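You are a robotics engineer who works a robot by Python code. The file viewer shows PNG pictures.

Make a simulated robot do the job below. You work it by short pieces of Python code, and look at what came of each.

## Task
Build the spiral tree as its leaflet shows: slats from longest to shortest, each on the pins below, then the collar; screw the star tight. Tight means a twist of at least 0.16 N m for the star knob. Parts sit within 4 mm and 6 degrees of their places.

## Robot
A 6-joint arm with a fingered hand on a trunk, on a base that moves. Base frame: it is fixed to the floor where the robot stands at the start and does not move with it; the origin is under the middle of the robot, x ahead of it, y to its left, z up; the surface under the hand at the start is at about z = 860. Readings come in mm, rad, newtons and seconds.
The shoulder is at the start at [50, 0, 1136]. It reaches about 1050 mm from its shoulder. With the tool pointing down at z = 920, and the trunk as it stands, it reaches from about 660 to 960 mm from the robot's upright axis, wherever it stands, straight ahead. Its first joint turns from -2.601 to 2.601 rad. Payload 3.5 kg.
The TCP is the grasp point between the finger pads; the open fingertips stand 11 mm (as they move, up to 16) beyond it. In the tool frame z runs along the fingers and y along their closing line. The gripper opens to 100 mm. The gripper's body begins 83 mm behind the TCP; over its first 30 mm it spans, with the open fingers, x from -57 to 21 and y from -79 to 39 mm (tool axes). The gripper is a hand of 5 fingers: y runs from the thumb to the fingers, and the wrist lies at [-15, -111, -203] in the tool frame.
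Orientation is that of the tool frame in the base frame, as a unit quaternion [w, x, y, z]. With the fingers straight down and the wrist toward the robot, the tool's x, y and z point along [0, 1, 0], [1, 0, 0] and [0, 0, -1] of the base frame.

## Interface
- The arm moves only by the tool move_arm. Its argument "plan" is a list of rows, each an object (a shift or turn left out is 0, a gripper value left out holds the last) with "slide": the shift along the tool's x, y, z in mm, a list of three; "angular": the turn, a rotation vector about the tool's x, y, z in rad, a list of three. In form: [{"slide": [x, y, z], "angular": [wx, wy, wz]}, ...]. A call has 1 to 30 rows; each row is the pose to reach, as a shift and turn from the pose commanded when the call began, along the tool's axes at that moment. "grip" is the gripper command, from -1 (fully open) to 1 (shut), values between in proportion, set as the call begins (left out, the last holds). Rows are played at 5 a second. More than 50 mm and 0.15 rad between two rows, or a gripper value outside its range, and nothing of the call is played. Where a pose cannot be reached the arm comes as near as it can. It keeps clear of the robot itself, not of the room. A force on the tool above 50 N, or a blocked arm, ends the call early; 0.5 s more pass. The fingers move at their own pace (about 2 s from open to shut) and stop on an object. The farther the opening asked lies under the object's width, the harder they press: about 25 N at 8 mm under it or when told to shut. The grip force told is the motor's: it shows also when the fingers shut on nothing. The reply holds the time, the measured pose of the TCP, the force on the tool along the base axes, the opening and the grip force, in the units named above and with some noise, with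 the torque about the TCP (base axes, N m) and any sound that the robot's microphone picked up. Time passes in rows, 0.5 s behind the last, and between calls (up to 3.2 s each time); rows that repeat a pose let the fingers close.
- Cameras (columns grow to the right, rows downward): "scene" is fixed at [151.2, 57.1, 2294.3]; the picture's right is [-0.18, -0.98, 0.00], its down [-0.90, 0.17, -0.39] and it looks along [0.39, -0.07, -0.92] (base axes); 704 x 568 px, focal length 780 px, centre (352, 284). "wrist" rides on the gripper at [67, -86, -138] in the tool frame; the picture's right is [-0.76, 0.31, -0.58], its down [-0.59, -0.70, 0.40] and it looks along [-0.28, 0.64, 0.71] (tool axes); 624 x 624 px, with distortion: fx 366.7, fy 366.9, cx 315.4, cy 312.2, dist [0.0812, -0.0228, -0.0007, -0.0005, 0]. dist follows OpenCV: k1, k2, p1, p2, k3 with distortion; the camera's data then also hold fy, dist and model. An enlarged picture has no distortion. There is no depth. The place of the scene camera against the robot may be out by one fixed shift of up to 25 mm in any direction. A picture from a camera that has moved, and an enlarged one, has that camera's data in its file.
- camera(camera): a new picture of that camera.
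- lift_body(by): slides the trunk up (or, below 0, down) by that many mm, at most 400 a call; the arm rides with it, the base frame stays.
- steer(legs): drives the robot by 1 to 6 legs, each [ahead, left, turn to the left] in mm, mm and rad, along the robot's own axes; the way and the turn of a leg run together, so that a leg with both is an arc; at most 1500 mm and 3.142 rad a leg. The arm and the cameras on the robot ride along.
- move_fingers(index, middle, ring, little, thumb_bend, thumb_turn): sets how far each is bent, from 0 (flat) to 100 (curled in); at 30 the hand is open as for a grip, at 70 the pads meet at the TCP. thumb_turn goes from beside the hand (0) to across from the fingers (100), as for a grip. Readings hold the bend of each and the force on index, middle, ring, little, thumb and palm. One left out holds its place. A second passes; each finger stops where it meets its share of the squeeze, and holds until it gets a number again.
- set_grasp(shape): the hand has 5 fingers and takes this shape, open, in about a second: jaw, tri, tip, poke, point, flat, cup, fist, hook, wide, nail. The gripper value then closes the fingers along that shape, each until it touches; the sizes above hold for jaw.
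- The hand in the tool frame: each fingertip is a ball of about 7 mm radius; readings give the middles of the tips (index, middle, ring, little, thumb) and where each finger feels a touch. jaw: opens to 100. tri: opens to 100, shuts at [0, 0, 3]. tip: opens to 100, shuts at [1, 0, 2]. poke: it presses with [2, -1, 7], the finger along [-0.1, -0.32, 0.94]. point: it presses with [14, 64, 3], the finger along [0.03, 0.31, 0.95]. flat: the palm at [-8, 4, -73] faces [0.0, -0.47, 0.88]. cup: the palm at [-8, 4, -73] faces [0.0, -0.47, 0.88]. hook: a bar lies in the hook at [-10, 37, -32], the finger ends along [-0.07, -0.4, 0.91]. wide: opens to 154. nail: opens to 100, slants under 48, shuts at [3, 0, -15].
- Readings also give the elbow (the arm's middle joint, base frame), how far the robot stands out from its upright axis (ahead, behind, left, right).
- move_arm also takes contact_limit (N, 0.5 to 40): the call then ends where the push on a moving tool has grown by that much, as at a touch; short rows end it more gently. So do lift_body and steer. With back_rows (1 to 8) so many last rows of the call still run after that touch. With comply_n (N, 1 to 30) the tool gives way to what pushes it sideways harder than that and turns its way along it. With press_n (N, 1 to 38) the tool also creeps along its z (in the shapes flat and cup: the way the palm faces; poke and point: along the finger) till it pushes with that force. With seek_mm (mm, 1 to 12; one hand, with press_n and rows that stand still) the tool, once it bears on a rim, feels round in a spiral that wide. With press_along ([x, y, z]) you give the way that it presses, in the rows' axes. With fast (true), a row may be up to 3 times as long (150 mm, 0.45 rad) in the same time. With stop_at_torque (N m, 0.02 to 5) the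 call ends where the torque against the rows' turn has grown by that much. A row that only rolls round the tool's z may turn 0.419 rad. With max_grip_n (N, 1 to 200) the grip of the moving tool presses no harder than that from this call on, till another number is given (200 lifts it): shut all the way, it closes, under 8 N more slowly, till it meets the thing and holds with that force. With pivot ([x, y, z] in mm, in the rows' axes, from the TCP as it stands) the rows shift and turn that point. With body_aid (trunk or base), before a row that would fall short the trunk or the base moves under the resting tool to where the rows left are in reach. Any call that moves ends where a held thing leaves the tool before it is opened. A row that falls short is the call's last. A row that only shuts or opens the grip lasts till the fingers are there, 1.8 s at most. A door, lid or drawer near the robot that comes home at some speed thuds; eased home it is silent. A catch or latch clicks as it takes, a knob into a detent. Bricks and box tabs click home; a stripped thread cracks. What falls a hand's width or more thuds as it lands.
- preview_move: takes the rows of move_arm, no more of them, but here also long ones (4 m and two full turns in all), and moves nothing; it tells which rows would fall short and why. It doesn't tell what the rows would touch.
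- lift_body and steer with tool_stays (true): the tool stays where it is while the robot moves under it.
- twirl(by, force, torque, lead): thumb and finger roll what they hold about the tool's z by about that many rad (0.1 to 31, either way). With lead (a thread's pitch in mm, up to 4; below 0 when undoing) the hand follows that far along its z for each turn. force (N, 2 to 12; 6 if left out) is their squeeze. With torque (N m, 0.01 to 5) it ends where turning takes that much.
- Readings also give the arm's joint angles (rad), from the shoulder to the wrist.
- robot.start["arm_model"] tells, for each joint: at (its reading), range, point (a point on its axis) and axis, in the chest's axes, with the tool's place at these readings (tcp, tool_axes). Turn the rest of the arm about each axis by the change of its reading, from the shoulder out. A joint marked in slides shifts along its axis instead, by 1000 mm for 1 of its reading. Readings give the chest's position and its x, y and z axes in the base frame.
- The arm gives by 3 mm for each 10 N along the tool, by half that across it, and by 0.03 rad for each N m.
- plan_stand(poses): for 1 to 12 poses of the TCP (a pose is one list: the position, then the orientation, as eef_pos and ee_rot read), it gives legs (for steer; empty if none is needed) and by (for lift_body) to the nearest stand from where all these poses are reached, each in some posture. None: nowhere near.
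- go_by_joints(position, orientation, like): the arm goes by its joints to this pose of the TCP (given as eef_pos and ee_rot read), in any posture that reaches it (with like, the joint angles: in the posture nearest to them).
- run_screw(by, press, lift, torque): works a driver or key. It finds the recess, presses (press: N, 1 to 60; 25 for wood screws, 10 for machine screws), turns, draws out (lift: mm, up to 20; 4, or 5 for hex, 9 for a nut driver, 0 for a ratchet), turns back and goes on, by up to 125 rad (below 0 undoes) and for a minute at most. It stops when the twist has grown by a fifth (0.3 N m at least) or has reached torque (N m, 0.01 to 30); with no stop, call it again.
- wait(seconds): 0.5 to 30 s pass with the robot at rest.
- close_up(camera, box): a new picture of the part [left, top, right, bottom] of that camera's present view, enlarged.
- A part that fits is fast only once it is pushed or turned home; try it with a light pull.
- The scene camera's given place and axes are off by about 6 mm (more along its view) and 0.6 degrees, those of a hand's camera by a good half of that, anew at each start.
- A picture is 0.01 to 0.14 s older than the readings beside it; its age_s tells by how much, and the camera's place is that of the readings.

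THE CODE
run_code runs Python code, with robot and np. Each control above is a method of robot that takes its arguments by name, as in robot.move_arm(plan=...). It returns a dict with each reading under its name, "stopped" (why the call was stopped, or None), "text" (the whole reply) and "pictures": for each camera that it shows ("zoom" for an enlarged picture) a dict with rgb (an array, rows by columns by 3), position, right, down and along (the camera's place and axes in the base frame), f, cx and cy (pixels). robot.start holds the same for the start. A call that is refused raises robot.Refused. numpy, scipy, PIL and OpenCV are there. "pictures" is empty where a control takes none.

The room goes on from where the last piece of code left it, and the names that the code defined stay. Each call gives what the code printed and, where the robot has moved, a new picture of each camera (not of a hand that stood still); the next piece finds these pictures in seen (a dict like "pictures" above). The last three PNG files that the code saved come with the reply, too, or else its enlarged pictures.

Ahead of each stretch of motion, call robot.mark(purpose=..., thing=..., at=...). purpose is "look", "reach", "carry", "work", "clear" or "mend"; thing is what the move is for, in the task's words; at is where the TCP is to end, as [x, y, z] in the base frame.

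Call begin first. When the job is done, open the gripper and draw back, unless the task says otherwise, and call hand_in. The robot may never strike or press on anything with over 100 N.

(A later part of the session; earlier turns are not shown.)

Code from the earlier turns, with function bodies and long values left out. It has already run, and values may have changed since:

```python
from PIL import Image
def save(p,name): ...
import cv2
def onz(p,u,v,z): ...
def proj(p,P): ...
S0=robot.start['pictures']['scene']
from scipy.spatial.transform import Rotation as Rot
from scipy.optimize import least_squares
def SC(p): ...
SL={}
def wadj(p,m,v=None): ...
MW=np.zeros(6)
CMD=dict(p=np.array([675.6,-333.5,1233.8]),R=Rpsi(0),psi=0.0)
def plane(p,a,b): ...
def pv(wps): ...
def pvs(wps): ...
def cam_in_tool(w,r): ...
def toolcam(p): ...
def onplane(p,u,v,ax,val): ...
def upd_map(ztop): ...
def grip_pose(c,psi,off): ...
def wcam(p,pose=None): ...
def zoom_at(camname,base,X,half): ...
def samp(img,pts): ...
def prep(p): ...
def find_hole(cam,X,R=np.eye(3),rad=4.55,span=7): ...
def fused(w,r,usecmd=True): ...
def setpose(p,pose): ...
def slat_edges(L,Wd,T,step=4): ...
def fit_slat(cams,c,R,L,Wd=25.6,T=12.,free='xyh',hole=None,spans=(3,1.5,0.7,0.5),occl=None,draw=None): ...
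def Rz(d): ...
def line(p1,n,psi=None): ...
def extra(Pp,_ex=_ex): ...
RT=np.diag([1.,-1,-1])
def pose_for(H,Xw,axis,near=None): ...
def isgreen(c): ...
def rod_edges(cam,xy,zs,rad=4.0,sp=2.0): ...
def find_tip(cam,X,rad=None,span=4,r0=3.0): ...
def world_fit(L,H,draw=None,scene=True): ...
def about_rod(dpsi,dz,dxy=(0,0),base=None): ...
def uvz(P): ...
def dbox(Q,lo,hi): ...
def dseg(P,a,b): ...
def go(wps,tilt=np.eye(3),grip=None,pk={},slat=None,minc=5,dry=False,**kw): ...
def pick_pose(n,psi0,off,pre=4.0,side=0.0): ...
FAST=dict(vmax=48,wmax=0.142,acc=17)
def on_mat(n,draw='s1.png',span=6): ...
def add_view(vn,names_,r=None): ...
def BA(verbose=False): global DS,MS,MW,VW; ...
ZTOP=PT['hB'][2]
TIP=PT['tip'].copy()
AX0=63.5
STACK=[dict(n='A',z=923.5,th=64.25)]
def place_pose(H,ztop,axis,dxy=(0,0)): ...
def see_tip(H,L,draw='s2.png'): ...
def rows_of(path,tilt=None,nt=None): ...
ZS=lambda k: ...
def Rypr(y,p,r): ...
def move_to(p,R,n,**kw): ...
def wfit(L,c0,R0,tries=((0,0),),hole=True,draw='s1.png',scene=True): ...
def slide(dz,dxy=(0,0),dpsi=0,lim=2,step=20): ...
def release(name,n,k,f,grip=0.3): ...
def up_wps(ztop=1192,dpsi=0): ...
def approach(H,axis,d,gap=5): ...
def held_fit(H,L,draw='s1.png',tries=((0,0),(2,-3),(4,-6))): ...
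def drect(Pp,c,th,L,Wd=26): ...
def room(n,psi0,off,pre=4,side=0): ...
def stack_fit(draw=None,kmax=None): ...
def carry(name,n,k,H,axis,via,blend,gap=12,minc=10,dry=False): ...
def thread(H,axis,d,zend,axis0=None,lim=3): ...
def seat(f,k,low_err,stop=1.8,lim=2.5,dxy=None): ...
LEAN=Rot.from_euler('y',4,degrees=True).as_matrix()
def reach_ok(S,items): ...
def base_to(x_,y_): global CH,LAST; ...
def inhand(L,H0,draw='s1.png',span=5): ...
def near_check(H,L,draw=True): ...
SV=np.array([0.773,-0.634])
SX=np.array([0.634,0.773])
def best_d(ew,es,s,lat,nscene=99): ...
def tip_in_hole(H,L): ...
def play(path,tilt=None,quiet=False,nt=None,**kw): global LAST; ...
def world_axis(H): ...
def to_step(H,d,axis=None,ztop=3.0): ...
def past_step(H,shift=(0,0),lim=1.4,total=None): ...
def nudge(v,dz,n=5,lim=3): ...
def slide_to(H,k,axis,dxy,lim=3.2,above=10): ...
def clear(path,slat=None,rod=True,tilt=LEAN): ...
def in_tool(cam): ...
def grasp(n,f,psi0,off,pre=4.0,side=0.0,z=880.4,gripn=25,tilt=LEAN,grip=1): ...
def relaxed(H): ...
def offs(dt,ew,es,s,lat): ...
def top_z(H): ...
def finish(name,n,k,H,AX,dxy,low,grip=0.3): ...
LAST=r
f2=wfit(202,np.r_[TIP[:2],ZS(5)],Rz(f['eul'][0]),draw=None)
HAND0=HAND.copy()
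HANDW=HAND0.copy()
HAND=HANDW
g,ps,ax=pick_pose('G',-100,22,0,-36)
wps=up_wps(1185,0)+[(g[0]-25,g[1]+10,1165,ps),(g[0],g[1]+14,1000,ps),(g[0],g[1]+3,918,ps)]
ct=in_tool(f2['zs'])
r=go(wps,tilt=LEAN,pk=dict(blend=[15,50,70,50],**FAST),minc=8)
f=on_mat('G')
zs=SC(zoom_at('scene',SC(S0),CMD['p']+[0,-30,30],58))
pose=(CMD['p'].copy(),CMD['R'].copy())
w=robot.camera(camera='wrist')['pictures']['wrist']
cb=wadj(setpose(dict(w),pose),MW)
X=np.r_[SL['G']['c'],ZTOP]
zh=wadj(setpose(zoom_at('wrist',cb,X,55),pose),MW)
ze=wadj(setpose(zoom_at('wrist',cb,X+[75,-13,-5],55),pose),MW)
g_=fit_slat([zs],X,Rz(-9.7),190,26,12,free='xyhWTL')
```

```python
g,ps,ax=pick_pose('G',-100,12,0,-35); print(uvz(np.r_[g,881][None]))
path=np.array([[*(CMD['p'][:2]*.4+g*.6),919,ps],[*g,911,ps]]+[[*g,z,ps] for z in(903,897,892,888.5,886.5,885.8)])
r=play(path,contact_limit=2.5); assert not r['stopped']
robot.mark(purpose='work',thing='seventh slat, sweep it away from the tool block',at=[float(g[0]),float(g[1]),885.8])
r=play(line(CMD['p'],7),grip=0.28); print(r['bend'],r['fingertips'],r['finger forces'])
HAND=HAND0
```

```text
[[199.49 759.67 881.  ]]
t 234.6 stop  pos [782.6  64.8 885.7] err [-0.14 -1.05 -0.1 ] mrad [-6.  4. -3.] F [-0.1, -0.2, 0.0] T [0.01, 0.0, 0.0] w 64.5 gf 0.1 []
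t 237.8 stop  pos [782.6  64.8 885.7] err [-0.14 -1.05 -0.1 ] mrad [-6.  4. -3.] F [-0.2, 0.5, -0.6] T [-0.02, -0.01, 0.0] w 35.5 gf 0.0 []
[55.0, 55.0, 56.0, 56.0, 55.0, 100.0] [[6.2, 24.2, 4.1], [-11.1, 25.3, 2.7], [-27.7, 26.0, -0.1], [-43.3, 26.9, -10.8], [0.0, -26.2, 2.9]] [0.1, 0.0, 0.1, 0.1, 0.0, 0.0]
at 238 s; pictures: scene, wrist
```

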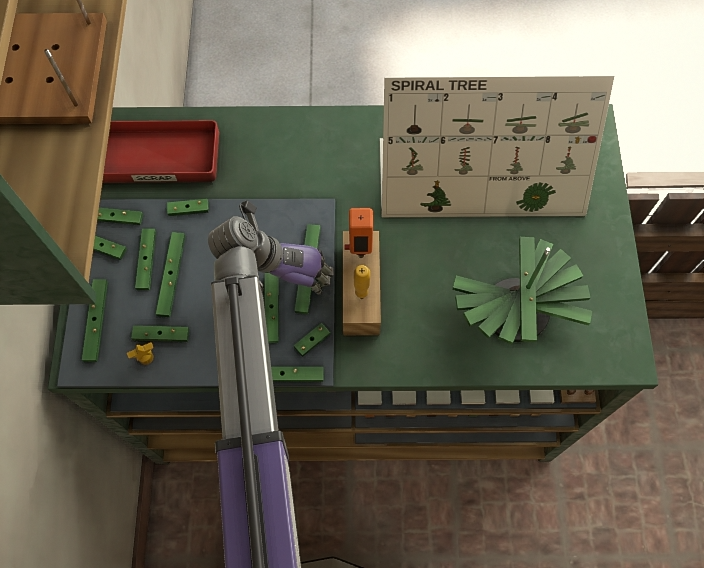

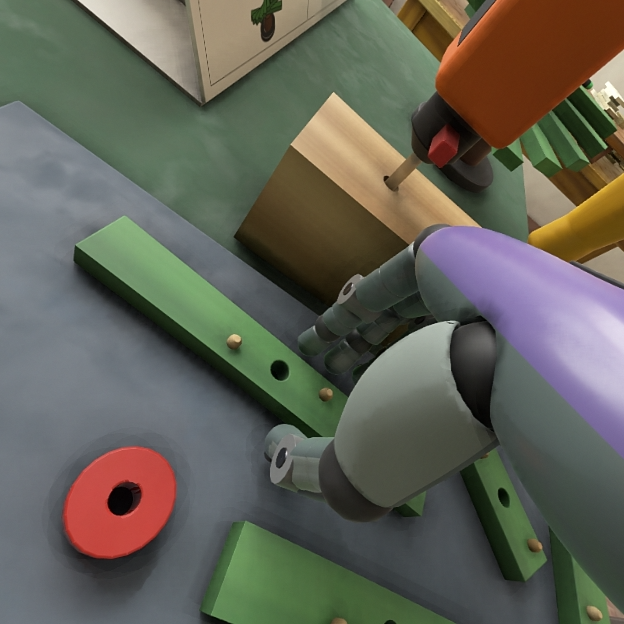

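```python
def fit_slat(cams,c,R,L,Wd=26,T=12.,free='xyh',hole=None,spans=(3,1.5,0.7,0.5),occl=None,draw=None,prior=None):
    keys='xyzrphWTL'; idx=[keys.index(k) for k in free]; E=slat_edges(L,Wd,T,4 if L>130 else 2.5); c=np.array(c,float)
    def model(v):
        f=np.zeros(9); f[idx]=v; Rr=R@Rot.from_rotvec(f[3:6]/100).as_matrix()
        return c+f[:3],Rr,np.array([L+f[8],Wd+f[6],T+f[7]])
    v=np.zeros(len(idx))
    for sp in spans:
        cc,Rr,dm=model(v); Pw=cc+(E[:,:3]*dm)@Rr.T; M=[]
        for cam in cams:
            o=Rr.T@(cam['position']-cc); ax=np.where(E[:,3]==0,1,0)
            facing=(o[ax]*E[:,5]-dm[ax]/2)>0.12*np.linalg.norm(o)
            vis=(E[:,2]==0)|facing
            uv=proj(cam,Pw); tg=proj(cam,Pw+Rr[:,E[:,3].astype(int)].T)-uv; sc=cam['f']/((Pw-cam['position'])@cam['along'])
            n=np.stack([-tg[:,1],tg[:,0]],1); n/=np.linalg.norm(n,axis=1)[:,None]
            inn=proj(cam,np.where((E[:,2]==0)[:,None],cc+(E[:,:3]*dm*np.where(E[:,3:4]==0,[1,.8,1],[.98,1,1]))@Rr.T,Pw+Rr[:,2]*2))-uv
            n*=-np.sign((n*inn).sum(1))[:,None]
            h,w=cam['rgb'].shape[:2]; vis&=(uv[:,0]>8)&(uv[:,0]<w-8)&(uv[:,1]>8)&(uv[:,1]<h-8)
            t=np.linspace(-1,1,61)[None,:]*(sp*sc+2.5)[:,None]; img=prep(cam)
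            tn=tg/np.linalg.norm(tg,axis=1)[:,None]
            pr=np.mean([samp(img,uv[:,None,:]+k*tn[:,None,:]+t[...,None]*n[:,None,:]) for k in(-3,-1.5,0,1.5,3)],0)
            gr=np.linalg.norm(np.gradient(pr,axis=1),axis=2)/(t[:,1]-t[:,0])[:,None]; k=np.argmax(gr[:,2:-2],1)+2; ii=np.arange(len(k))
            off=t[ii,k]; ok=vis&(gr[ii,k]>0.12)&(k>2)&(k<58)
            ok&=isgreen(samp(img,uv+(off-4)[:,None]*n))
            M.append((cam,ok,uv+off[:,None]*n,n,sc))
        def res(v):
            cc,Rr,dm=model(v); Pw=cc+(E[:,:3]*dm)@Rr.T; r=[]
            for cam,ok,q,n,sc in M:
                if ok.any(): r+=list(((np.atleast_2d(proj(cam,Pw[ok]))-q[ok])*n[ok]).sum(1)/np.maximum(1,0.12*sc[ok]))
            for cam,uv in (hole or []): r+=list((proj(cam,cc)-uv)/0.5)
            if prior: r+=list(np.repeat(np.array(prior(cc,Rr,dm))/4,16))
            return np.r_[r,v*0.05]
        s=least_squares(res,v,loss='cauchy',f_scale=max(0.6,sp*0.7)); v=s.x
    cc,Rr,dm=model(v); sd=np.sqrt(np.diag(np.linalg.pinv(s.jac.T@s.jac)))
    if draw:
        cam,ok,q,n,sc=M[0]; im=cam['rgb'].copy(); uv=proj(cam,cc+(E[:,:3]*dm)@Rr.T)
        for a,b in zip(uv[ok],q[ok]): cv2.circle(im,tuple(np.round(a).astype(int)),2,(255,0,0),-1); cv2.circle(im,tuple(np.round(b).astype(int)),1,(255,255,0),-1)
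        Image.fromarray(im).save(draw)
    nn=[int(m[1].sum()) for m in M]
    return dict(c=cc,R=Rr,dim=dm,n=nn,rms=float(np.median(np.abs(s.fun[:max(1,sum(nn))]))),sd=dict(zip(free,sd.round(2))),th=np.degrees(np.arctan2(Rr[1,0],Rr[0,0])))
GZ=[0.25]; WAPP=[26.]
def inhand(L,H0,draw='s1.png',span=5):
    w=robot.camera(camera='wrist')['pictures']['wrist']; b=toolcam(w)
    X=H0['c']; zh=toolcam(zoom_at('wrist',b,X,60))
    uv,rr,Xh,e=find_hole(zh,X,H0['R'],span=span,rad=4.65)
    zf=toolcam(robot.close_up(camera='wrist',box=[0,90,470,560] if L>150 else [60,170,440,550])['pictures']['zoom'])
    def prior(cc,Rr,dm): return [((cc@Rr[:,2])/Rr[2,2]-GZ[0])/0.2,(dm[1]-25.8)/0.4,(dm[2]-11.9)/0.2]
    best=None
    for y in (0,-2.5,2.5):
        f=fit_slat([zf,zh],Xh,H0['R']@Rz(y),L,WAPP[0],12,free='hp',hole=[(zh,uv)],spans=(3,2,1))
        f=fit_slat([zf,zh],f['c'],f['R'],L,WAPP[0],12,free='xyzhprWT',hole=[(zh,uv)],spans=(1.5,0.7,0.5),prior=prior)
        if best is None or sum(f['n'])-100*f['rms']>sum(best['n'])-100*best['rms']: best=f
    f=fit_slat([zf,zh],best['c'],best['R'],L,*best['dim'][1:],free='xyzhprWT',hole=[(zh,uv)],spans=(0.7,0.5),draw=draw,prior=prior)
    f['uv']=uv; f['zh']=zh; f['rr']=rr; f['w']=w; f['e']=e; WAPP[0]=f['dim'][1]
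    f['eul']=Rot.from_matrix(RT.T@f['R']).as_euler('ZYX',degrees=True)
    print('in hand',f['c'],'ypr',f['eul'],'WT',f['dim'][1:],'z0 %.2f'%((f['c']@f['R'][:,2])/f['R'][2,2]),'n',f['n'],'rms %.2f'%f['rms'],'hole r %.2f e %.2f'%(rr,e))
    return f
def wfit(L,c0,R0,tries=((0,0),),hole=True,draw='s1.png',scene=True):
    pose=(CMD['p'].copy(),CMD['R'].copy()); w=robot.camera(camera='wrist')['pictures']['wrist']; cb=wadj(setpose(dict(w),pose),MW)
    zh=wadj(setpose(zoom_at('wrist',cb,c0,70),pose),MW); zf=wadj(setpose(robot.close_up(camera='wrist',box=[0,40,500,540] if L>150 else [60,170,440,550])['pictures']['zoom'],pose),MW)
    best=None; pr=lambda cc,Rr,dm:list((cc-c0)[:2]/1.0)
    for dz,dp in tries:
        f=fit_slat([zf,zh],c0+[0,0,dz],R0@Rypr(0,dp,0),L,WAPP[0],12,free='zhp',spans=(3,2,1))
        f=fit_slat([zf,zh],f['c'],f['R'],L,WAPP[0],12,free='xyzhpr',spans=(1.5,.7,.5),prior=pr)
        f['sc']=sum(f['n'])-100*f['rms']-(300 if np.linalg.norm(f['c']-c0)>15 else 0)
        if best is None or f['sc']>best['sc']: best=f
    f=best; f['zh']=zh; f['zf']=zf; f['pose']=pose; f['eul']=Rot.from_matrix(f['R']).as_euler('ZYX',degrees=True); msg=''
    if scene:
        zs=SC(zoom_at('scene',SC(S0),c0,int(max(50,L*0.42)))); fs=fit_slat([zs],f['c'],f['R'],L,26,12,free='xyh'); msg=('scene:',(fs['c']-TIP)[:2],round(float(fs['th']),2),fs['n']); f['fs']=fs; f['zs']=zs
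    print('wrist',f['c']-[*TIP[:2],0],f['eul'],f['n'],'%.2f'%f['rms'],*msg)
    if draw: save(zh,draw)
    return f
cb=wadj(setpose(dict(seen['wrist']),(CMD['p'],CMD['R'])),MW); X=onz(cb,279,370,ZTOP); a_=onz(cb,99,232,ZTOP)-X; SL['G']['c']=X[:2]; SL['G']['th']=np.degrees(np.arctan2(a_[1],a_[0])); print(X,SL['G']['th'])
f=on_mat('G',None,span=3); SL['G']['c']=f['c'][:2].copy(); SL['G']['th']=f['th']
g,ps,ax=pick_pose('G',-100,30,4,-1.5); print(g,ps,uvz(np.r_[g,881][None]),room('G',-100,30,4,-1.5),g-CMD['p'][:2])
```

```text
[796.97  60.76 881.11] -15.345101118751261
G moved [-0.82 -0.22] -0.99 hole r 4.75 e 0.09 [111, 38] rms 0.59 free z, L: 877.65 193.7
[767.68  70.44] -102.33284052127675 [[201.43 744.05 881.  ]] (array([767.7,  70.4]), np.float64(-102.3), {}, {'orange': (37, 0, 10), 'yellow': (52, 0, 10), 'block': (22, 0, 10)}) [-15.05   4.6 ]
at 238 s; pictures: 674_zoom.png, 675_zoom.png
```

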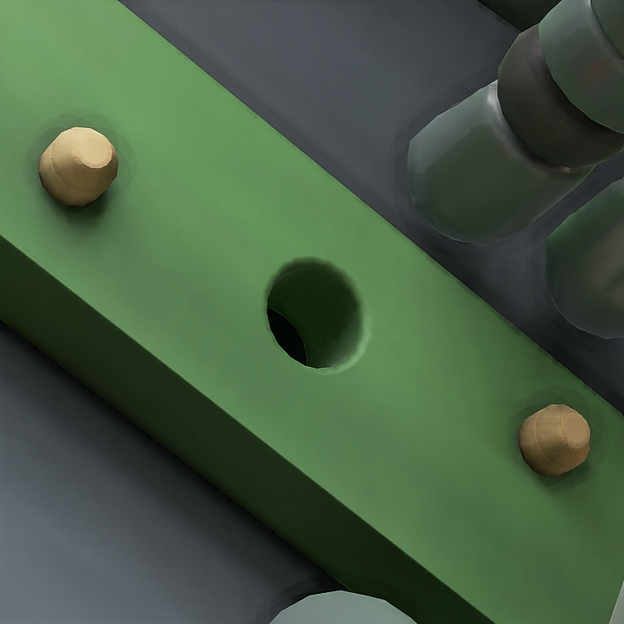

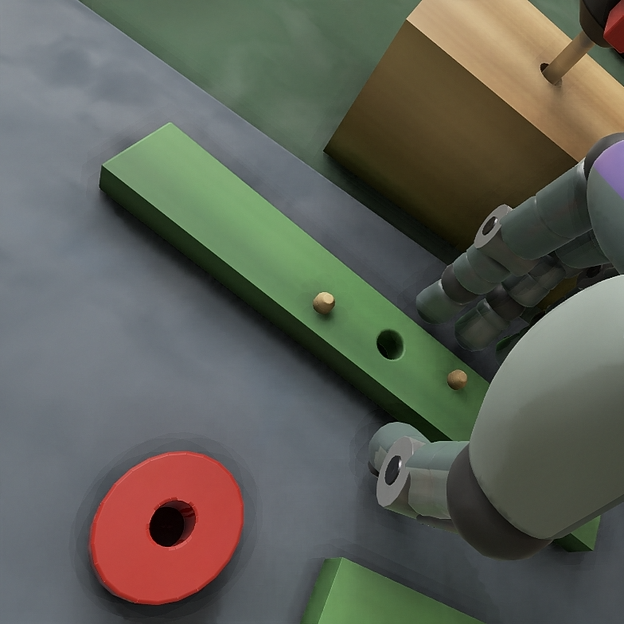

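```python
robot.mark(purpose='reach',thing='seventh slat',at=[float(g[0]),float(g[1]),881])
g,ps,ax=pick_pose('G',-100,30,4,0); a=np.r_[CMD['p'],CMD['psi']]; b=np.r_[g,884.5,ps]
r=play(np.array([a+(b-a)*t for t in(.25,.6,.9)]+[[*g,z,ps] for z in(884,882.5,881.3,880.5)]),contact_limit=2.5); print(r['finger forces'])
assert CMD['p'][2]<883
r=play(line(CMD['p'],7),grip=0.72,max_grip_n=25); print(r['finger forces'],r['fingertips'])
WAPP[0]=25.5; GZ[0]=0.1; H=inhand(190,dict(c=LEAN.T@[30,2,0.2],R=LEAN.T@RT@Rz(-4.5)),draw=None); GZ[0]=0.25
def relaxed(H):
    y,p_,r_=H['eul']; return dict(c=H['c']+[0,-0.4,0.8],R=RT@Rypr(y+0.6,p_+1.1,r_),eul=np.array([y+.6,p_+1.1,r_]))
H=relaxed(H); c=CMD['p'].copy(); AX=AX0+120-180+1.6
via=[(c[0],c[1]+6,950,CMD['psi']),(c[0]-15,c[1]+14,1185,CMD['psi']+3)]
r=carry('seventh slat','G',6,H,AX,via,[30,70],minc=12)
H,ew,es,s,lat,fs=near_check(H,190,draw=False); d=best_d(ew,es,s,lat,fs['n'][0])
r=to_step(H,d,AX); print(r['finger forces'],r['fingertips'])
H,dt,ew,es,s,lat=tip_in_hole(H,190); print(offs(dt,ew,es,s,lat))
```

```text
t 239.4 stop  pos [767.7  70.1 881.1] err [0.34 1.12 0.6 ] mrad [-0.  1.  1.] F [0.0, -0.3, 2.0] T [-0.04, 0.06, 0.0] w 35.8 gf 0.1 []
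[0.0, 1.5, 0.0, 0.0, 0.0, 0.0]
t 241.8 stop  pos [767.5  70.  880.9] err [0.14 1.02 0.4 ] mrad [-0.  1.  1.] F [0.0, -0.4, 1.1] T [-0.01, -0.01, -0.01] w 20.0 gf 18.5 []
[13.2, 1.3, 2.3, 0.0, 16.8, 0.1] [[6.8, 17.2, 3.8], [-10.6, 16.6, 3.4], [-27.5, 14.5, -0.4], [-43.1, 13.8, -11.1], [0.6, -18.3, 2.0]]
in hand [29.73  1.29  2.09] ypr [-4.36  3.87 -0.08] WT [25.57 11.85] z0 0.08 n [102, 34] rms 0.12 hole r 4.80 e 0.07
21 {'orange': (35, 0, 10), 'yellow': (50, 0, 10), 'block': (21, 0, 10), 'rod': (44, 17, 55)}
t 247.2 stop  pos [ 613.3 -331.9 1165.5] err [ 1.52 -0.22  0.56] mrad [ 2.  2. -2.] F [0.0, -0.5, -0.9] T [-0.02, 0.03, 0.01] w 19.1 gf 16.6 []
[12.2, 0.7, 2.7, 0.1, 15.6, 0.1] [[5.9, 16.0, 4.4], [-11.8, 17.2, 3.0], [-26.9, 15.8, -0.2], [-43.1, 13.8, -11.1], [-1.0, -19.2, 3.2]]
in hand [29.61 -0.45  3.04] ypr [-1.8   5.35  0.06] WT [25.55 11.86] z0 0.27 n [105, 34] rms 0.13 hole r 4.88 e 0.10
hole-rod: commanded frame [-0.21  1.52] side by wrist 0.23 (rod -0.64) | scene [-3.35  1.07] side -3.46 [77] heading 7.14 [7.06 0.66 0.28] s [ 0.99 -0.13]
d [0.39 1.55] true offset [-0.6  -0.03]
t 249.6 stop  pos [ 612.3 -330.5 1143.3] err [ 0.07  0.15 -0.6 ] mrad [-1. -0.  2.] F [-0.3, 1.2, 0.8] T [0.01, -0.01, -0.03] w 19.1 gf 16.5 []
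[12.4, 0.5, 2.2, 0.0, 15.1, 0.0] [[5.9, 16.0, 4.4], [-11.9, 16.7, 3.3], [-26.4, 15.4, -0.2], [-43.1, 13.8, -11.1], [0.6, -19.0, 2.4]]
in hand [30.01  0.23  3.12] ypr [-3.31  5.44 -0.13] WT [25.54 11.85] z0 0.27 n [104, 33] rms 0.14 hole r 4.81 e 0.10
tip seen [-0.28  0.12] side -0.30 rod -0.91 top-tip [1.15 0.8  2.95] bottom-tip [ 1.06  0.84 -9.05] ypr [3.6  0.4  0.24] scene top-rod [0.99 0.42] [93] s [ 0.99 -0.16]
[1.39 0.54]
at 250 s; pictures: scene, wrist, s1.png
```

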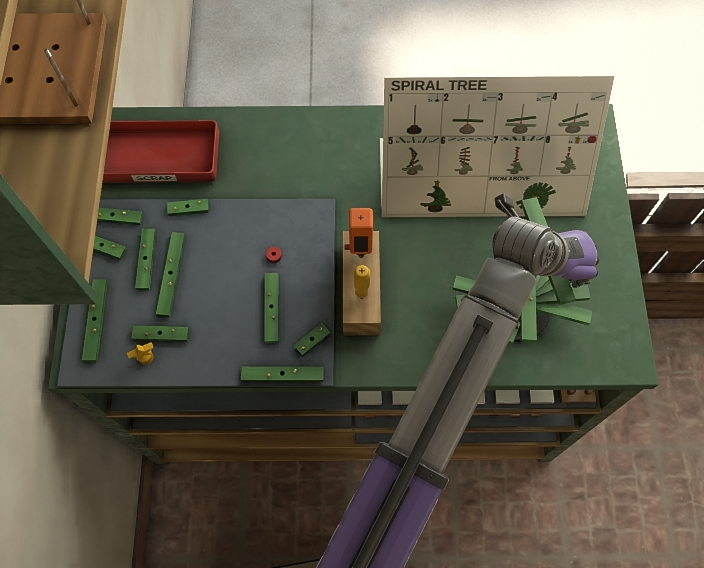

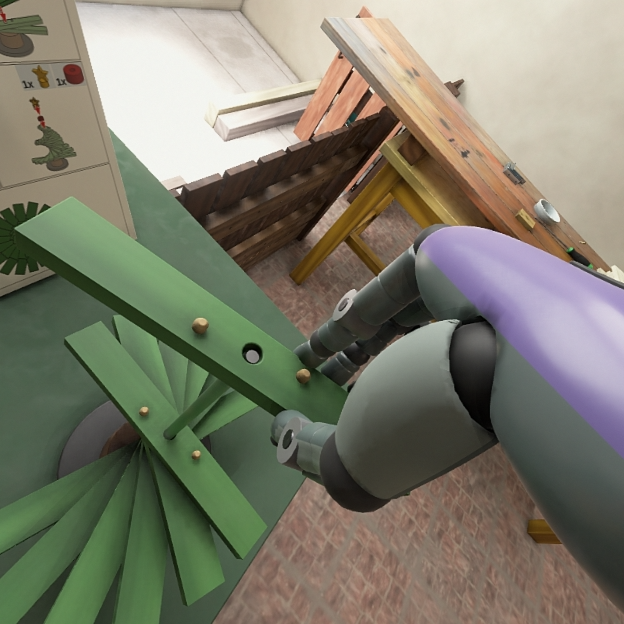

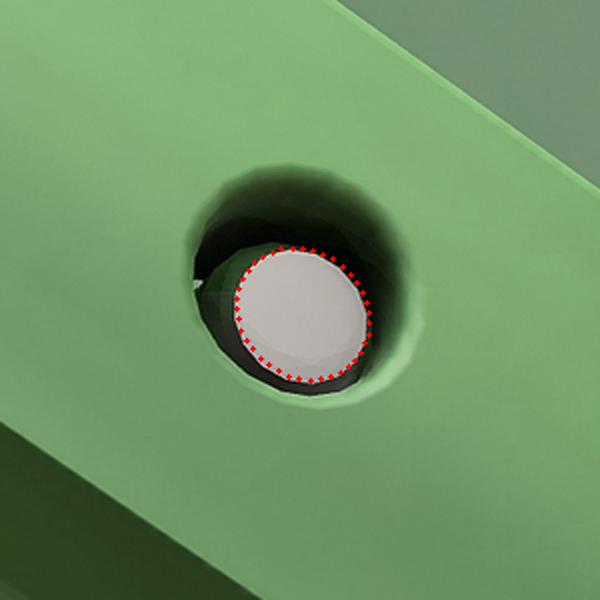

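```python
def best_d(ew,es,s,lat,nscene=99):
    A=[[1/0.5,0],[0,1/0.5]]; b=[0.1/0.5,0.4/0.5]
    if not np.isnan(lat): A.append(s/0.3); b.append(lat/0.3)
    if nscene>=25 and np.linalg.norm(ew-es-[0.2,0.4])<1.5: A+=[SX/0.35,SV/0.6]; b+=[(ew-es)@SX/0.35,(ew-es)@SV/0.6]
    else: print('scene fit left out')
    d=np.linalg.lstsq(np.array(A),np.array(b),rcond=None)[0]; print('d',d,'true offset',ew-d); return d
def past_step(H,shift=(0,0),lim=1.4,total=None):
    znow=top_z(H); total=total or znow+1.6; ds=np.r_[[0.05] if np.linalg.norm(shift)>0.5 else [],0.2,np.linspace(0,total,7)[1:]]
    return play(np.array([[*(CMD['p']+[shift[0],shift[1],-d_]),CMD['psi']] for d_ in ds]),contact_limit=lim)
r=past_step(H,(-1.05,-0.7))
H,dt,ew,es,s,lat=tip_in_hole(H,190); print(top_z(H),offs(dt,ew,es,s,lat))
```

```text
t 251.6 stop  pos [ 611.9 -331.2 1139.5] err [0.72 0.15 0.15] mrad [-1. -0.  2.] F [-1.4, 0.0, -0.1] T [-0.01, 0.0, 0.02] w 18.7 gf 15.9 []
in hand [29.98 -0.52  2.82] ypr [-2.13  4.91 -0.11] WT [25.5  11.85] z0 0.24 n [103, 35] rms 0.14 hole r 4.97 e 0.06
tip seen [-0.04 -0.12] side -0.02 rod nan top-tip [-0.28  1.08 -1.3 ] bottom-tip [ -0.26   1.11 -13.3 ] ypr [ 4.76 -0.13  0.15] scene top-rod [-0.2  0.8] [92] s [ 0.99 -0.15]
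-1.2998414141968624 [-0.24  0.93]
at 252 s; pictures: scene, wrist, s1.png
```

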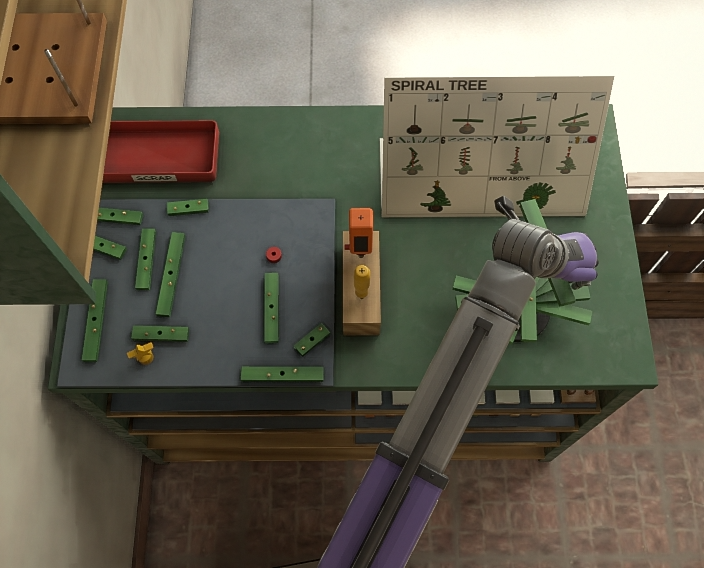

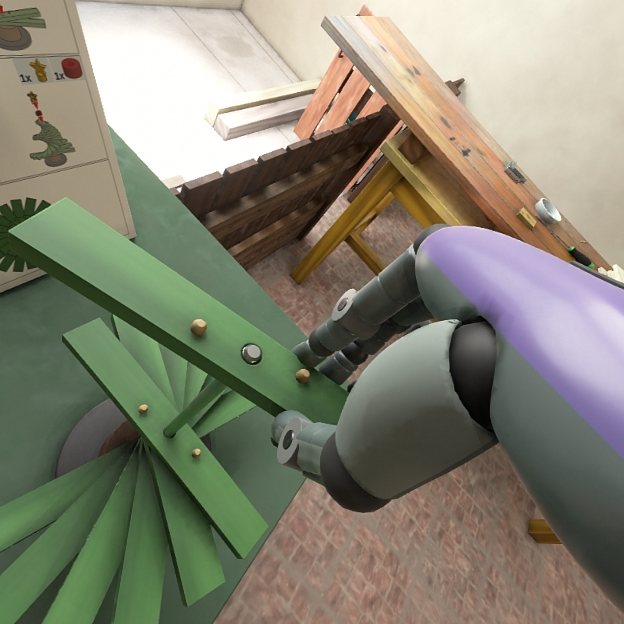

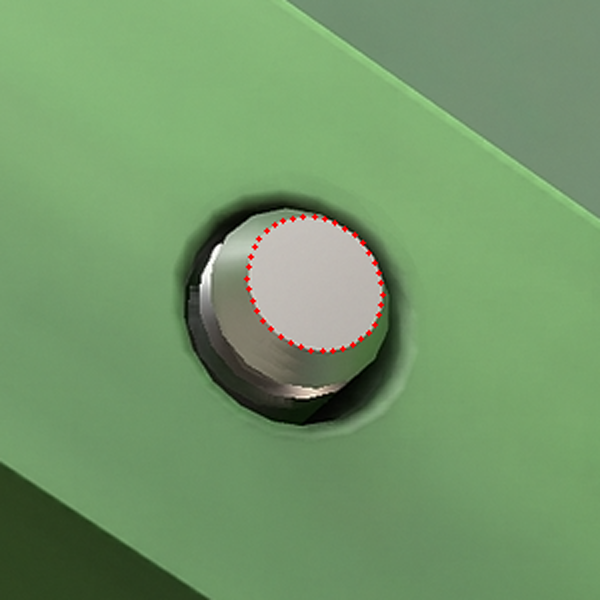

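```python
def held_fit(H,L,draw='s1.png',tries=((0,0),(2,-3))):
    f=wfit(L,CMD['p']+CMD['R']@H['c'],CMD['R']@H['R'],tries=tries,draw=draw)
    zs_=f['c'][2]+np.arange(8,34,3.); zs_=zs_[zs_<TIP[2]-11]; lat=np.nan; s=np.zeros(3)
    if len(zs_):
        e,s=rod_edges(f['zh'],TIP[:2],zs_); good=np.abs(e[:,2]-7.93)<0.2
        if good.sum()>1: lat=np.median(e[good,1])
    ew=(f['c']-TIP)[:2]; es=(f['fs']['c']-TIP)[:2]; f['off']=ew-best_d(ew,es,s[:2],lat,f['fs']['n'][0])
    f['head']=(f['eul'][0]+f['fs']['th'])/2 if abs(f['eul'][0]-f['fs']['th'])<0.8 else f['eul'][0]
    return f
def seat(f,k,low_err,stop=2.0,lim=2.5):
    err=(f['head']-AX0-20*k+90)%180-90; dz=f['c'][2]-ZS(k)-stop; dxy=np.clip(-0.8*f['off'],-0.8,0.8)
    enter=low_err-np.clip(low_err,-0.6,0.6); ds=[1.3,2.6]+list(np.arange(4.0,dz-0.5,1.4))+[dz]
    path=[about_rod((enter-err)*min(1,(i+1)/2),-d_,dxy*min(1,(i+1)/2)) for i,d_ in enumerate(ds)]
    if abs(enter)>0.4:
        fin=-np.clip(enter,-0.5,0.5); path+=[about_rod(enter+(fin-enter)*t-err,-dz,dxy) for t in(.33,.67,1)]
    print('heading error %.1f, lower %.1f'%(err,low_err)); return play(np.array(path),contact_limit=lim)
def release(name,n,k,f,grip=0.3):
    robot.mark(purpose='clear',thing=name,at=[float(v) for v in CMD['p']+[0,0,30]])
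    r=play(np.array([[*(CMD['p']+[0,0,dz]),CMD['psi']] for dz in(0.1,0.4,0.8,1.3,1.8)]),grip=grip); 
    L=SL[n]['L']; g=wfit(L,np.r_[TIP[:2]+[0.2,0.4],ZS(k)+0.8],Rz(f['eul'][0]),draw=None)
    STACK.append(dict(n=n,z=g['c'][2],th=g['eul'][0])); print('seat error z %.1f heading %.1f'%(g['c'][2]-ZS(k),(g['eul'][0]-AX0-20*k+90)%180-90))
    return g
f=finish('seventh slat','G',6,H,AX,(0.2,-0.7),2.1)
```

```text
t 257.7 stop  pos [ 611.8 -332.1 1005.6] err [ 0.4   0.12 -0.07] mrad [-1. -0. -4.] F [-0.3, 0.2, -0.8] T [0.03, -0.02, -0.02] w 19.3 gf 16.9 []
wrist [   0.61   -0.13 1005.28] [ 4.54 -0.06 -0.07] [102, 40] 0.12 scene: [ 1.15 -0.44] 4.35 [101]
d [-0.15  0.23] true offset [ 0.76 -0.36]
heading error 0.9, lower 2.1
t 259.8 stop  pos [ 610.4 -331.6  996.5] err [-0.3  -0.42 -1.39] mrad [ 2.  2. -1.] F [0.2, 0.4, 0.1] T [-0.03, 0.0, 0.03] w 19.2 gf 15.9 []
wrist [ -0.06   0.29 997.35] [ 3.23  0.34 -0.19] [103, 39] 0.02 scene: [-0.12 -0.1 ] 3.48 [102]
d [0.11 0.37] true offset [-0.17 -0.08]
t 262.1 stop  pos [ 610.7 -330.4 1000.1] err [0.   0.78 0.41] mrad [ 2.  2. -1.] F [-0.1, -0.3, 0.1] T [-0.01, -0.03, 0.0] w 34.7 gf 0.1 []
wrist [ -0.39   0.2  995.01] [ 3.74 -0.01 -0.54] [112, 44] 0.03 scene: [-0.12 -0.19] 3.85 [99]
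seat error z -0.5 heading 0.2
at 262 s; pictures: scene, wrist, s1.png
```

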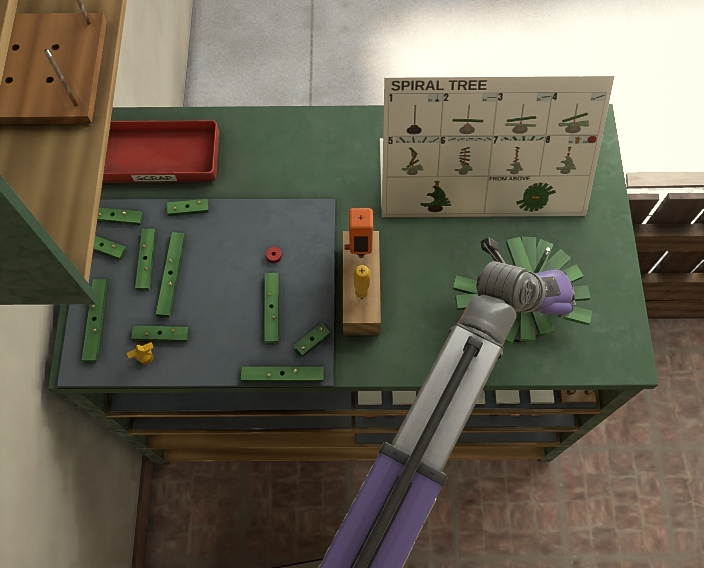

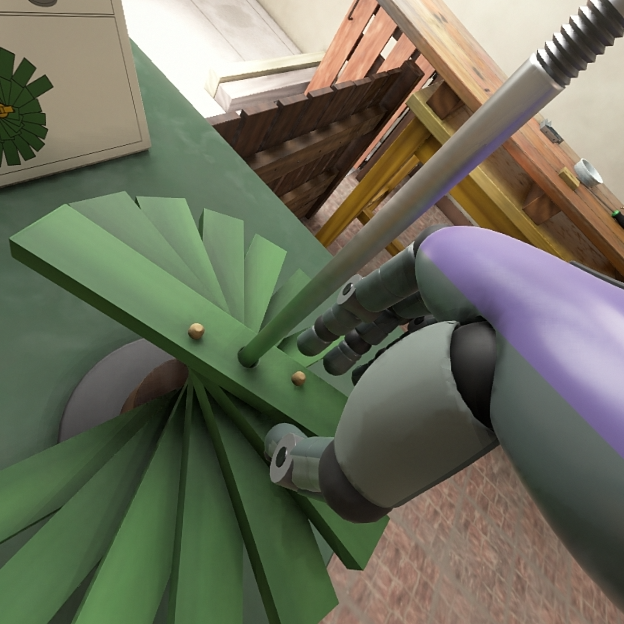

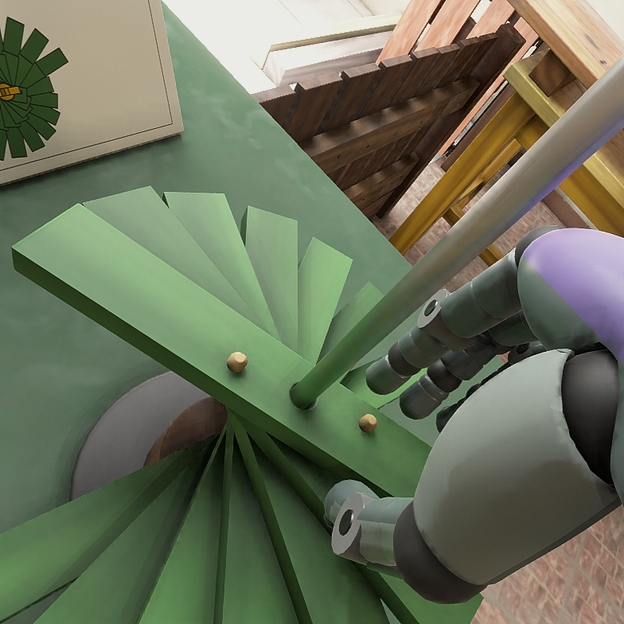

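```python
def on_mat(n,draw='s1.png',span=6):
    pose=(CMD['p'].copy(),CMD['R'].copy()); w=robot.camera(camera='wrist')['pictures']['wrist']; cb=wadj(setpose(dict(w),pose),MW)
    X=np.r_[SL[n]['c'],ZTOP]; zh=wadj(setpose(zoom_at('wrist',cb,X,60),pose),MW)
    uv,rr,Xh,e=find_hole(zh,X,span=span,rad=4.65)
    zf=wadj(setpose(robot.close_up(camera='wrist',box=[0,130,440,570])['pictures']['zoom'],pose),MW)
    f=fit_slat([zf,zh],Xh,Rz(SL[n]['th']),SL[n]['L'],25.8,12,free='xyhW',hole=[(zh,uv)],draw=draw)
    print(n,'moved',f['c'][:2]-SL[n]['c'],round(f['th']-SL[n]['th'],2),'hole r %.2f e %.2f'%(rr,e),f['n'],'rms %.2f'%f['rms'],'W %.2f'%f['dim'][1])
    f['ok']=e<0.15 and f['n'][0]>35 and f['rms']<0.45 and 25<f['dim'][1]<26.5
    return f
def take(n,f,psi0,off,side=0,pre=4.0,grip=0.7):
    WAPP[0]=f['dim'][1]; H=grasp(n,f,psi0,off,pre,side,grip=grip); H['c']=H['c']+[0,1,0]
    GZ[0]=0.1; H=inhand(SL[n]['L'],H); GZ[0]=0.25
    assert LAST['grip_force']>12
    y,p_,r_=H['eul']; return dict(c=H['c']+[0,-0.8,0.85],R=RT@Rypr(y+1.2,p_+1.3,r_),eul=np.array([y+1.2,p_+1.3,r_]))
g,ps,ax=pick_pose('H',-105,30,4,2.5); print(g,ps,room('H',-105,30,4,2.5))
robot.mark(purpose='reach',thing='eighth slat',at=[float(g[0]),float(g[1]),881])
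wps=up_wps(1185,0)+[(715,45,1145,-95),(g[0]-28,g[1]-115,975,ps),(g[0]-3,g[1]-12,935,ps),(*g,918,ps)]
r=go(wps,tilt=LEAN,pk=dict(blend=[15,50,100,50,20],**FAST),minc=5); print(r['fingertips'])
f=on_mat('H'); stack_fit('s2.png')
```

```text
[802.14 333.34] -100.85817683250039 (array([802.1, 333.3]), np.float64(-100.9), {'L': (2.2, 4)}, {})
23 rows; clearance {'cab': (37, 16, 19), 'orange': (58, 12, 0), 'rod': (10, 0, 14)}
t 267.8 stop  pos [802.1 333.1 917.7] err [-0.04 -0.24 -0.3 ] mrad [ 1.  1. -1.] F [-0.3, 0.1, -1.2] T [-0.03, 0.02, 0.01] w 34.7 gf 0.0 []
[[6.2, 24.6, 4.0], [-10.5, 24.2, 4.0], [-27.5, 24.6, 0.1], [-42.1, 27.2, -11.7], [0.4, -26.1, 2.7]]
H moved [-0.35  1.63] -0.22 hole r 4.95 e 0.10 [109, 41] rms 0.28 W 25.64
heading errors [0.3, 1.2, 0.8, 0.1, 0.8, 0.9, 0.3] top slat off [-0.2  -0.01] rod tip [0.05 0.06]
at 268 s; pictures: scene, wrist, s1.png, s2.png
```

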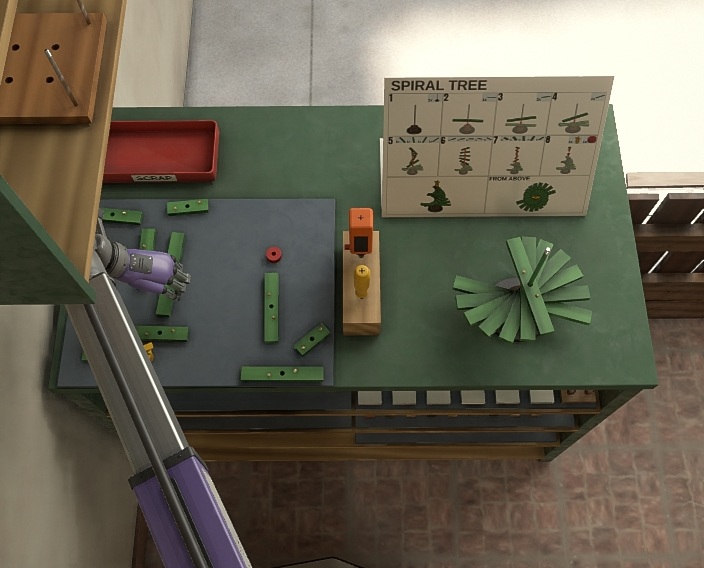

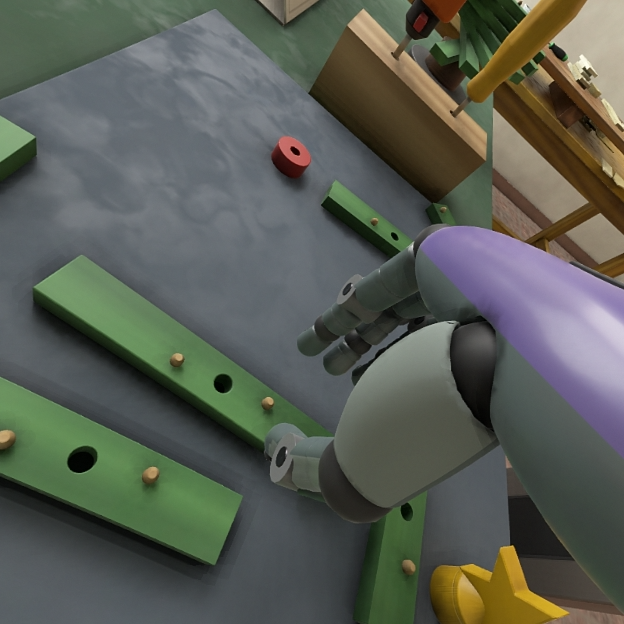

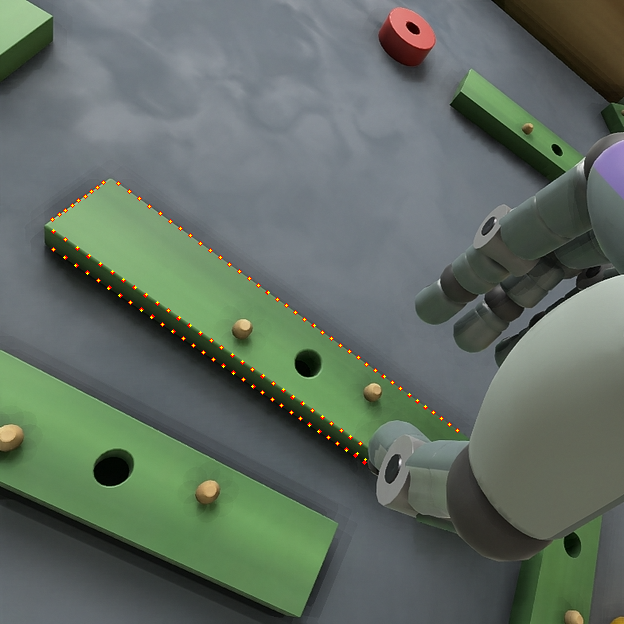

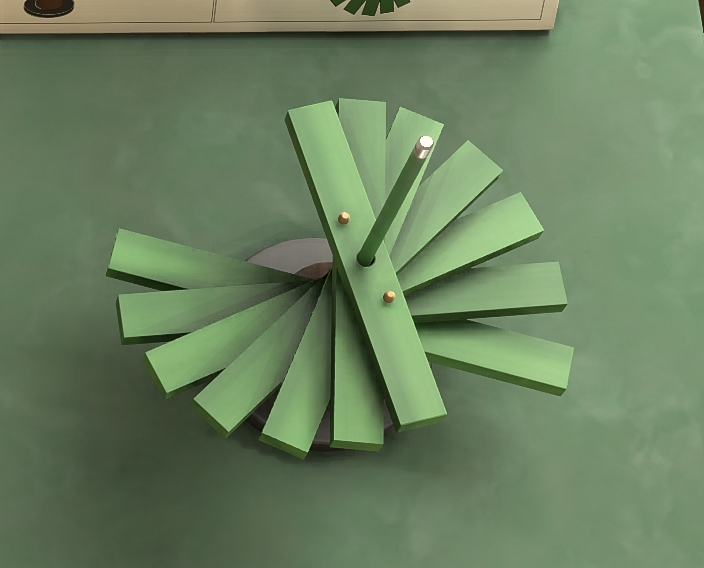

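```python
ZST1=wadj(setpose(robot.close_up(camera='wrist',box=[410,470,600,624])['pictures']['zoom'],(CMD['p'].copy(),CMD['R'].copy())),MW); save(ZST1,'s3.png')
assert f['ok']
H=take('H',f,-105,30,side=2.0); c=CMD['p'].copy(); AX=AX0+140-180+0.1
via=[(c[0],c[1]-3,945,CMD['psi']),(760,170,1000,-95),(710,50,1185,-85)]
def to_rod(name,n,k,H,AX,via,blend,minc=12):
    L=SL[n]['L']; r=carry(name,n,k,H,AX,via,blend,minc=minc)
    H,ew,es,s,lat,fs=near_check(H,L,draw=False); d=best_d(ew,es,s,lat,fs['n'][0])
    assert H['e']<0.15 and H['rms']<0.3 and np.linalg.norm(ew)<5
    r=to_step(H,d,AX); print(r['finger forces']); assert not r['stopped']
    return check_hole(H,L)
def check_hole(H,L):
    H,dt,ew,es,s,lat=tip_in_hole(H,L)
    ow=ew-dt; o=0.5*ow+0.5*es if np.linalg.norm(es-ow)<1.3 else ow
    o=o+s*0.6*(ow@s-o@s)
    o=o-12*(CMD['R']@H['R'])[:2,2]*0.7
    print('top at %.1f'%top_z(H),'offset',o); H['off']=o; return H
H=to_rod('eighth slat','H',7,H,AX,via,[30,70,90])
```

```text
t 270.3 stop  pos [801.7 335.4 881.3] err [-0.2  -0.17  0.9 ] mrad [-1.  2. -1.] F [-0.3, -0.5, 3.1] T [-0.06, 0.03, -0.01] w 34.8 gf 0.0 []
[0.0, 1.8, 0.1, 0.0, 0.1, 0.0]
t 273.0 stop  pos [801.7 335.5 881.1] err [-0.2  -0.07  0.7 ] mrad [-1.  2. -1.] F [0.1, 0.0, 1.9] T [-0.03, 0.01, 0.0] w 20.4 gf 16.2 []
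[9.4, 3.5, 2.3, 0.0, 14.8, 0.0] [[6.0, 17.0, 3.7], [-11.5, 15.8, 3.2], [-27.7, 14.4, -0.3], [-41.9, 13.8, -10.6], [1.1, -19.3, 2.5]]
in hand [29.45  2.02  2.23] ypr [-5.33  4.15  1.76] WT [25.92 11.97] z0 0.11 n [99, 33] rms 0.13 hole r 4.99 e 0.13
24 {'cab': (46, 7, 19), 'star': (52, 0, 52), 'rod': (43, 20, 55)}
t 279.0 stop  pos [ 614.6 -341.9 1164.4] err [-0.05 -1.25 -0.53] mrad [ 1.  3. -2.] F [-0.2, 0.4, -0.1] T [0.0, 0.0, 0.02] w 20.2 gf 18.0 []
[8.0, 2.1, 2.4, 0.1, 12.5, 0.0] [[6.0, 17.0, 3.7], [-10.3, 16.5, 3.2], [-27.0, 15.8, -0.3], [-41.9, 13.8, -10.6], [-0.4, -19.0, 1.6]]
in hand [29.62  1.69  3.2 ] ypr [-4.02  5.69  3.07] WT [26.01 11.97] z0 0.26 n [97, 34] rms 0.15 hole r 4.85 e 0.08
hole-rod: commanded frame [ 0.49 -0.14] side by wrist 0.01 (rod 0.44) | scene [-0.12 -0.95] side -0.32 [70] heading 23.76 [23.71  0.54  1.6 ] s [0.98 0.22]
d [0.35 0.7 ] true offset [ 0.14 -0.84]
t 281.3 stop  pos [ 613.4 -339.3 1143.4] err [-1.09  0.46 -0.5 ] mrad [-2. -2. -1.] F [-0.2, 0.3, -0.7] T [-0.05, -0.02, -0.02] w 19.8 gf 15.6 []
[9.9, 2.0, 2.0, 0.1, 14.1, 0.0]
in hand [29.32  1.42  3.41] ypr [-3.99  6.15  2.57] WT [25.92 11.98] z0 0.28 n [96, 34] rms 0.14 hole r 5.19 e 0.13
tip seen [ 0.44 -0.04] side 0.42 rod 0.45 top-tip [-0.46  0.84  2.74] bottom-tip [-0.59  0.74 -9.25] ypr [23.6   0.76 -0.2 ] scene top-rod [-0.97  0.22] [83] s [0.97 0.23]
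top at 2.7 offset [-0.62  0.5 ]
at 281 s; pictures: scene, wrist, s3.png, s1.png
```

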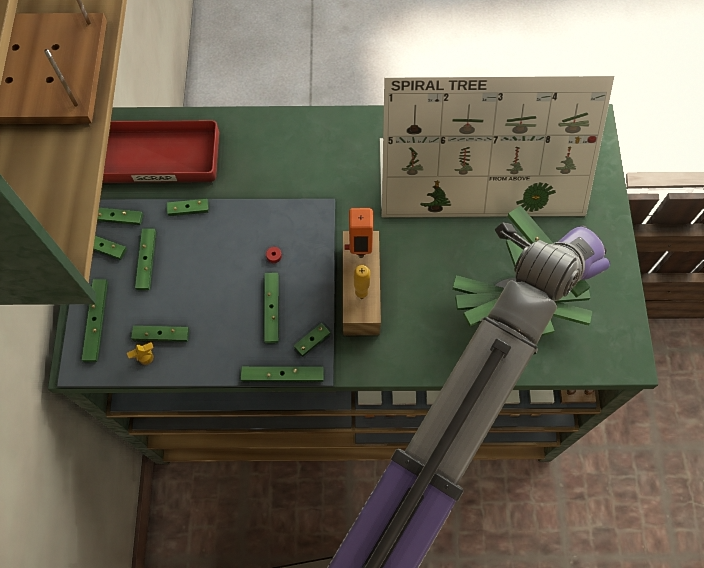

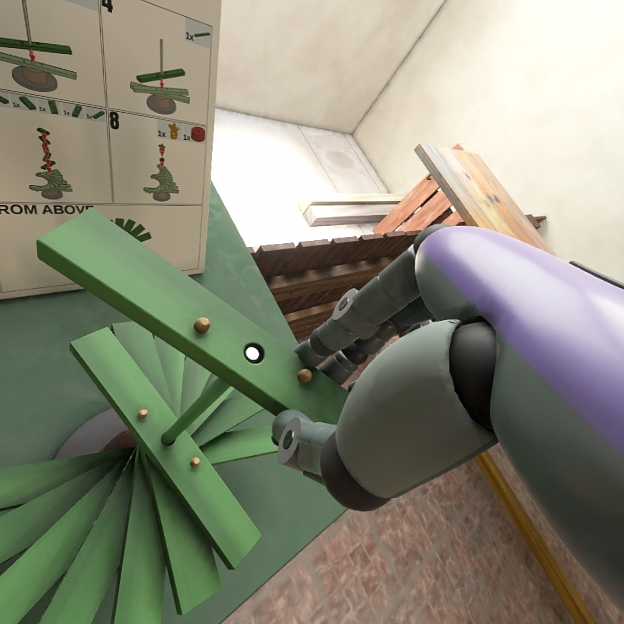

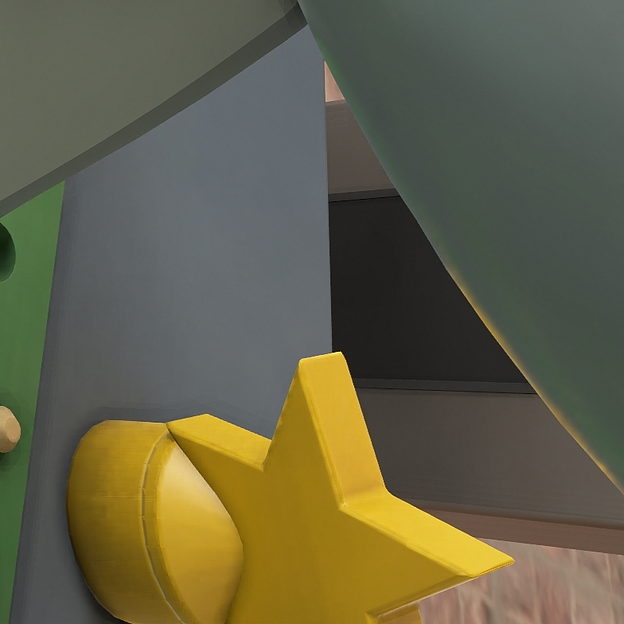

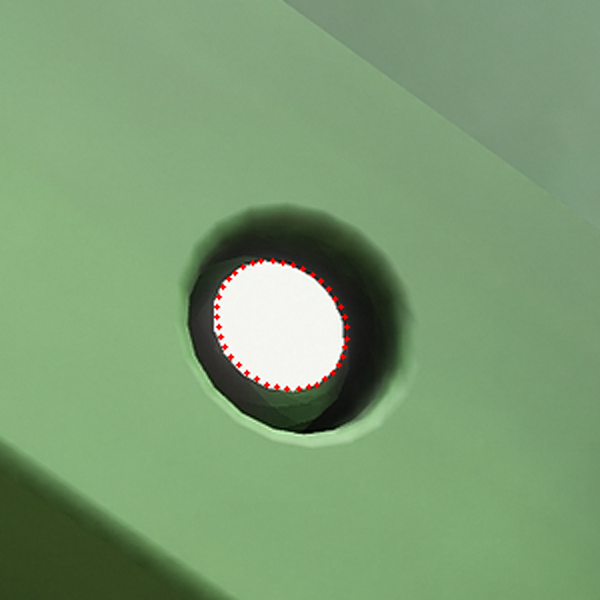

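```python
import inspect
r=past_step(H,-0.8*H['off']); print(r['stopped'],r['finger forces'])
H=check_hole(H,178); print(H['eul'])
```

```text
t 283.5 stop  pos [ 614.9 -340.5 1140.2] err [-0.08 -0.34  0.64] mrad [-1.  1.  3.] F [0.2, 0.5, -1.4] T [0.01, 0.01, 0.05] w 19.0 gf 13.2 []
None [9.5, 2.1, 1.9, 0.0, 13.5, 0.0]
in hand [29.06  0.33  2.95] ypr [-2.89  5.43  2.58] WT [25.84 11.93] z0 0.24 n [95, 33] rms 0.13 hole r 4.94 e 0.10
tip seen [0.36 0.68] side 0.50 rod 0.50 top-tip [-0.67  0.57 -1.22] bottom-tip [ -0.66   0.51 -13.22] ypr [24.73  0.09 -0.3 ] scene top-rod [-0.97  0.12] [89] s [0.98 0.22]
top at -1.2 offset [-0.7   0.33]
[-2.89  5.43  2.58]
at 283 s; pictures: scene, wrist, s1.png
```

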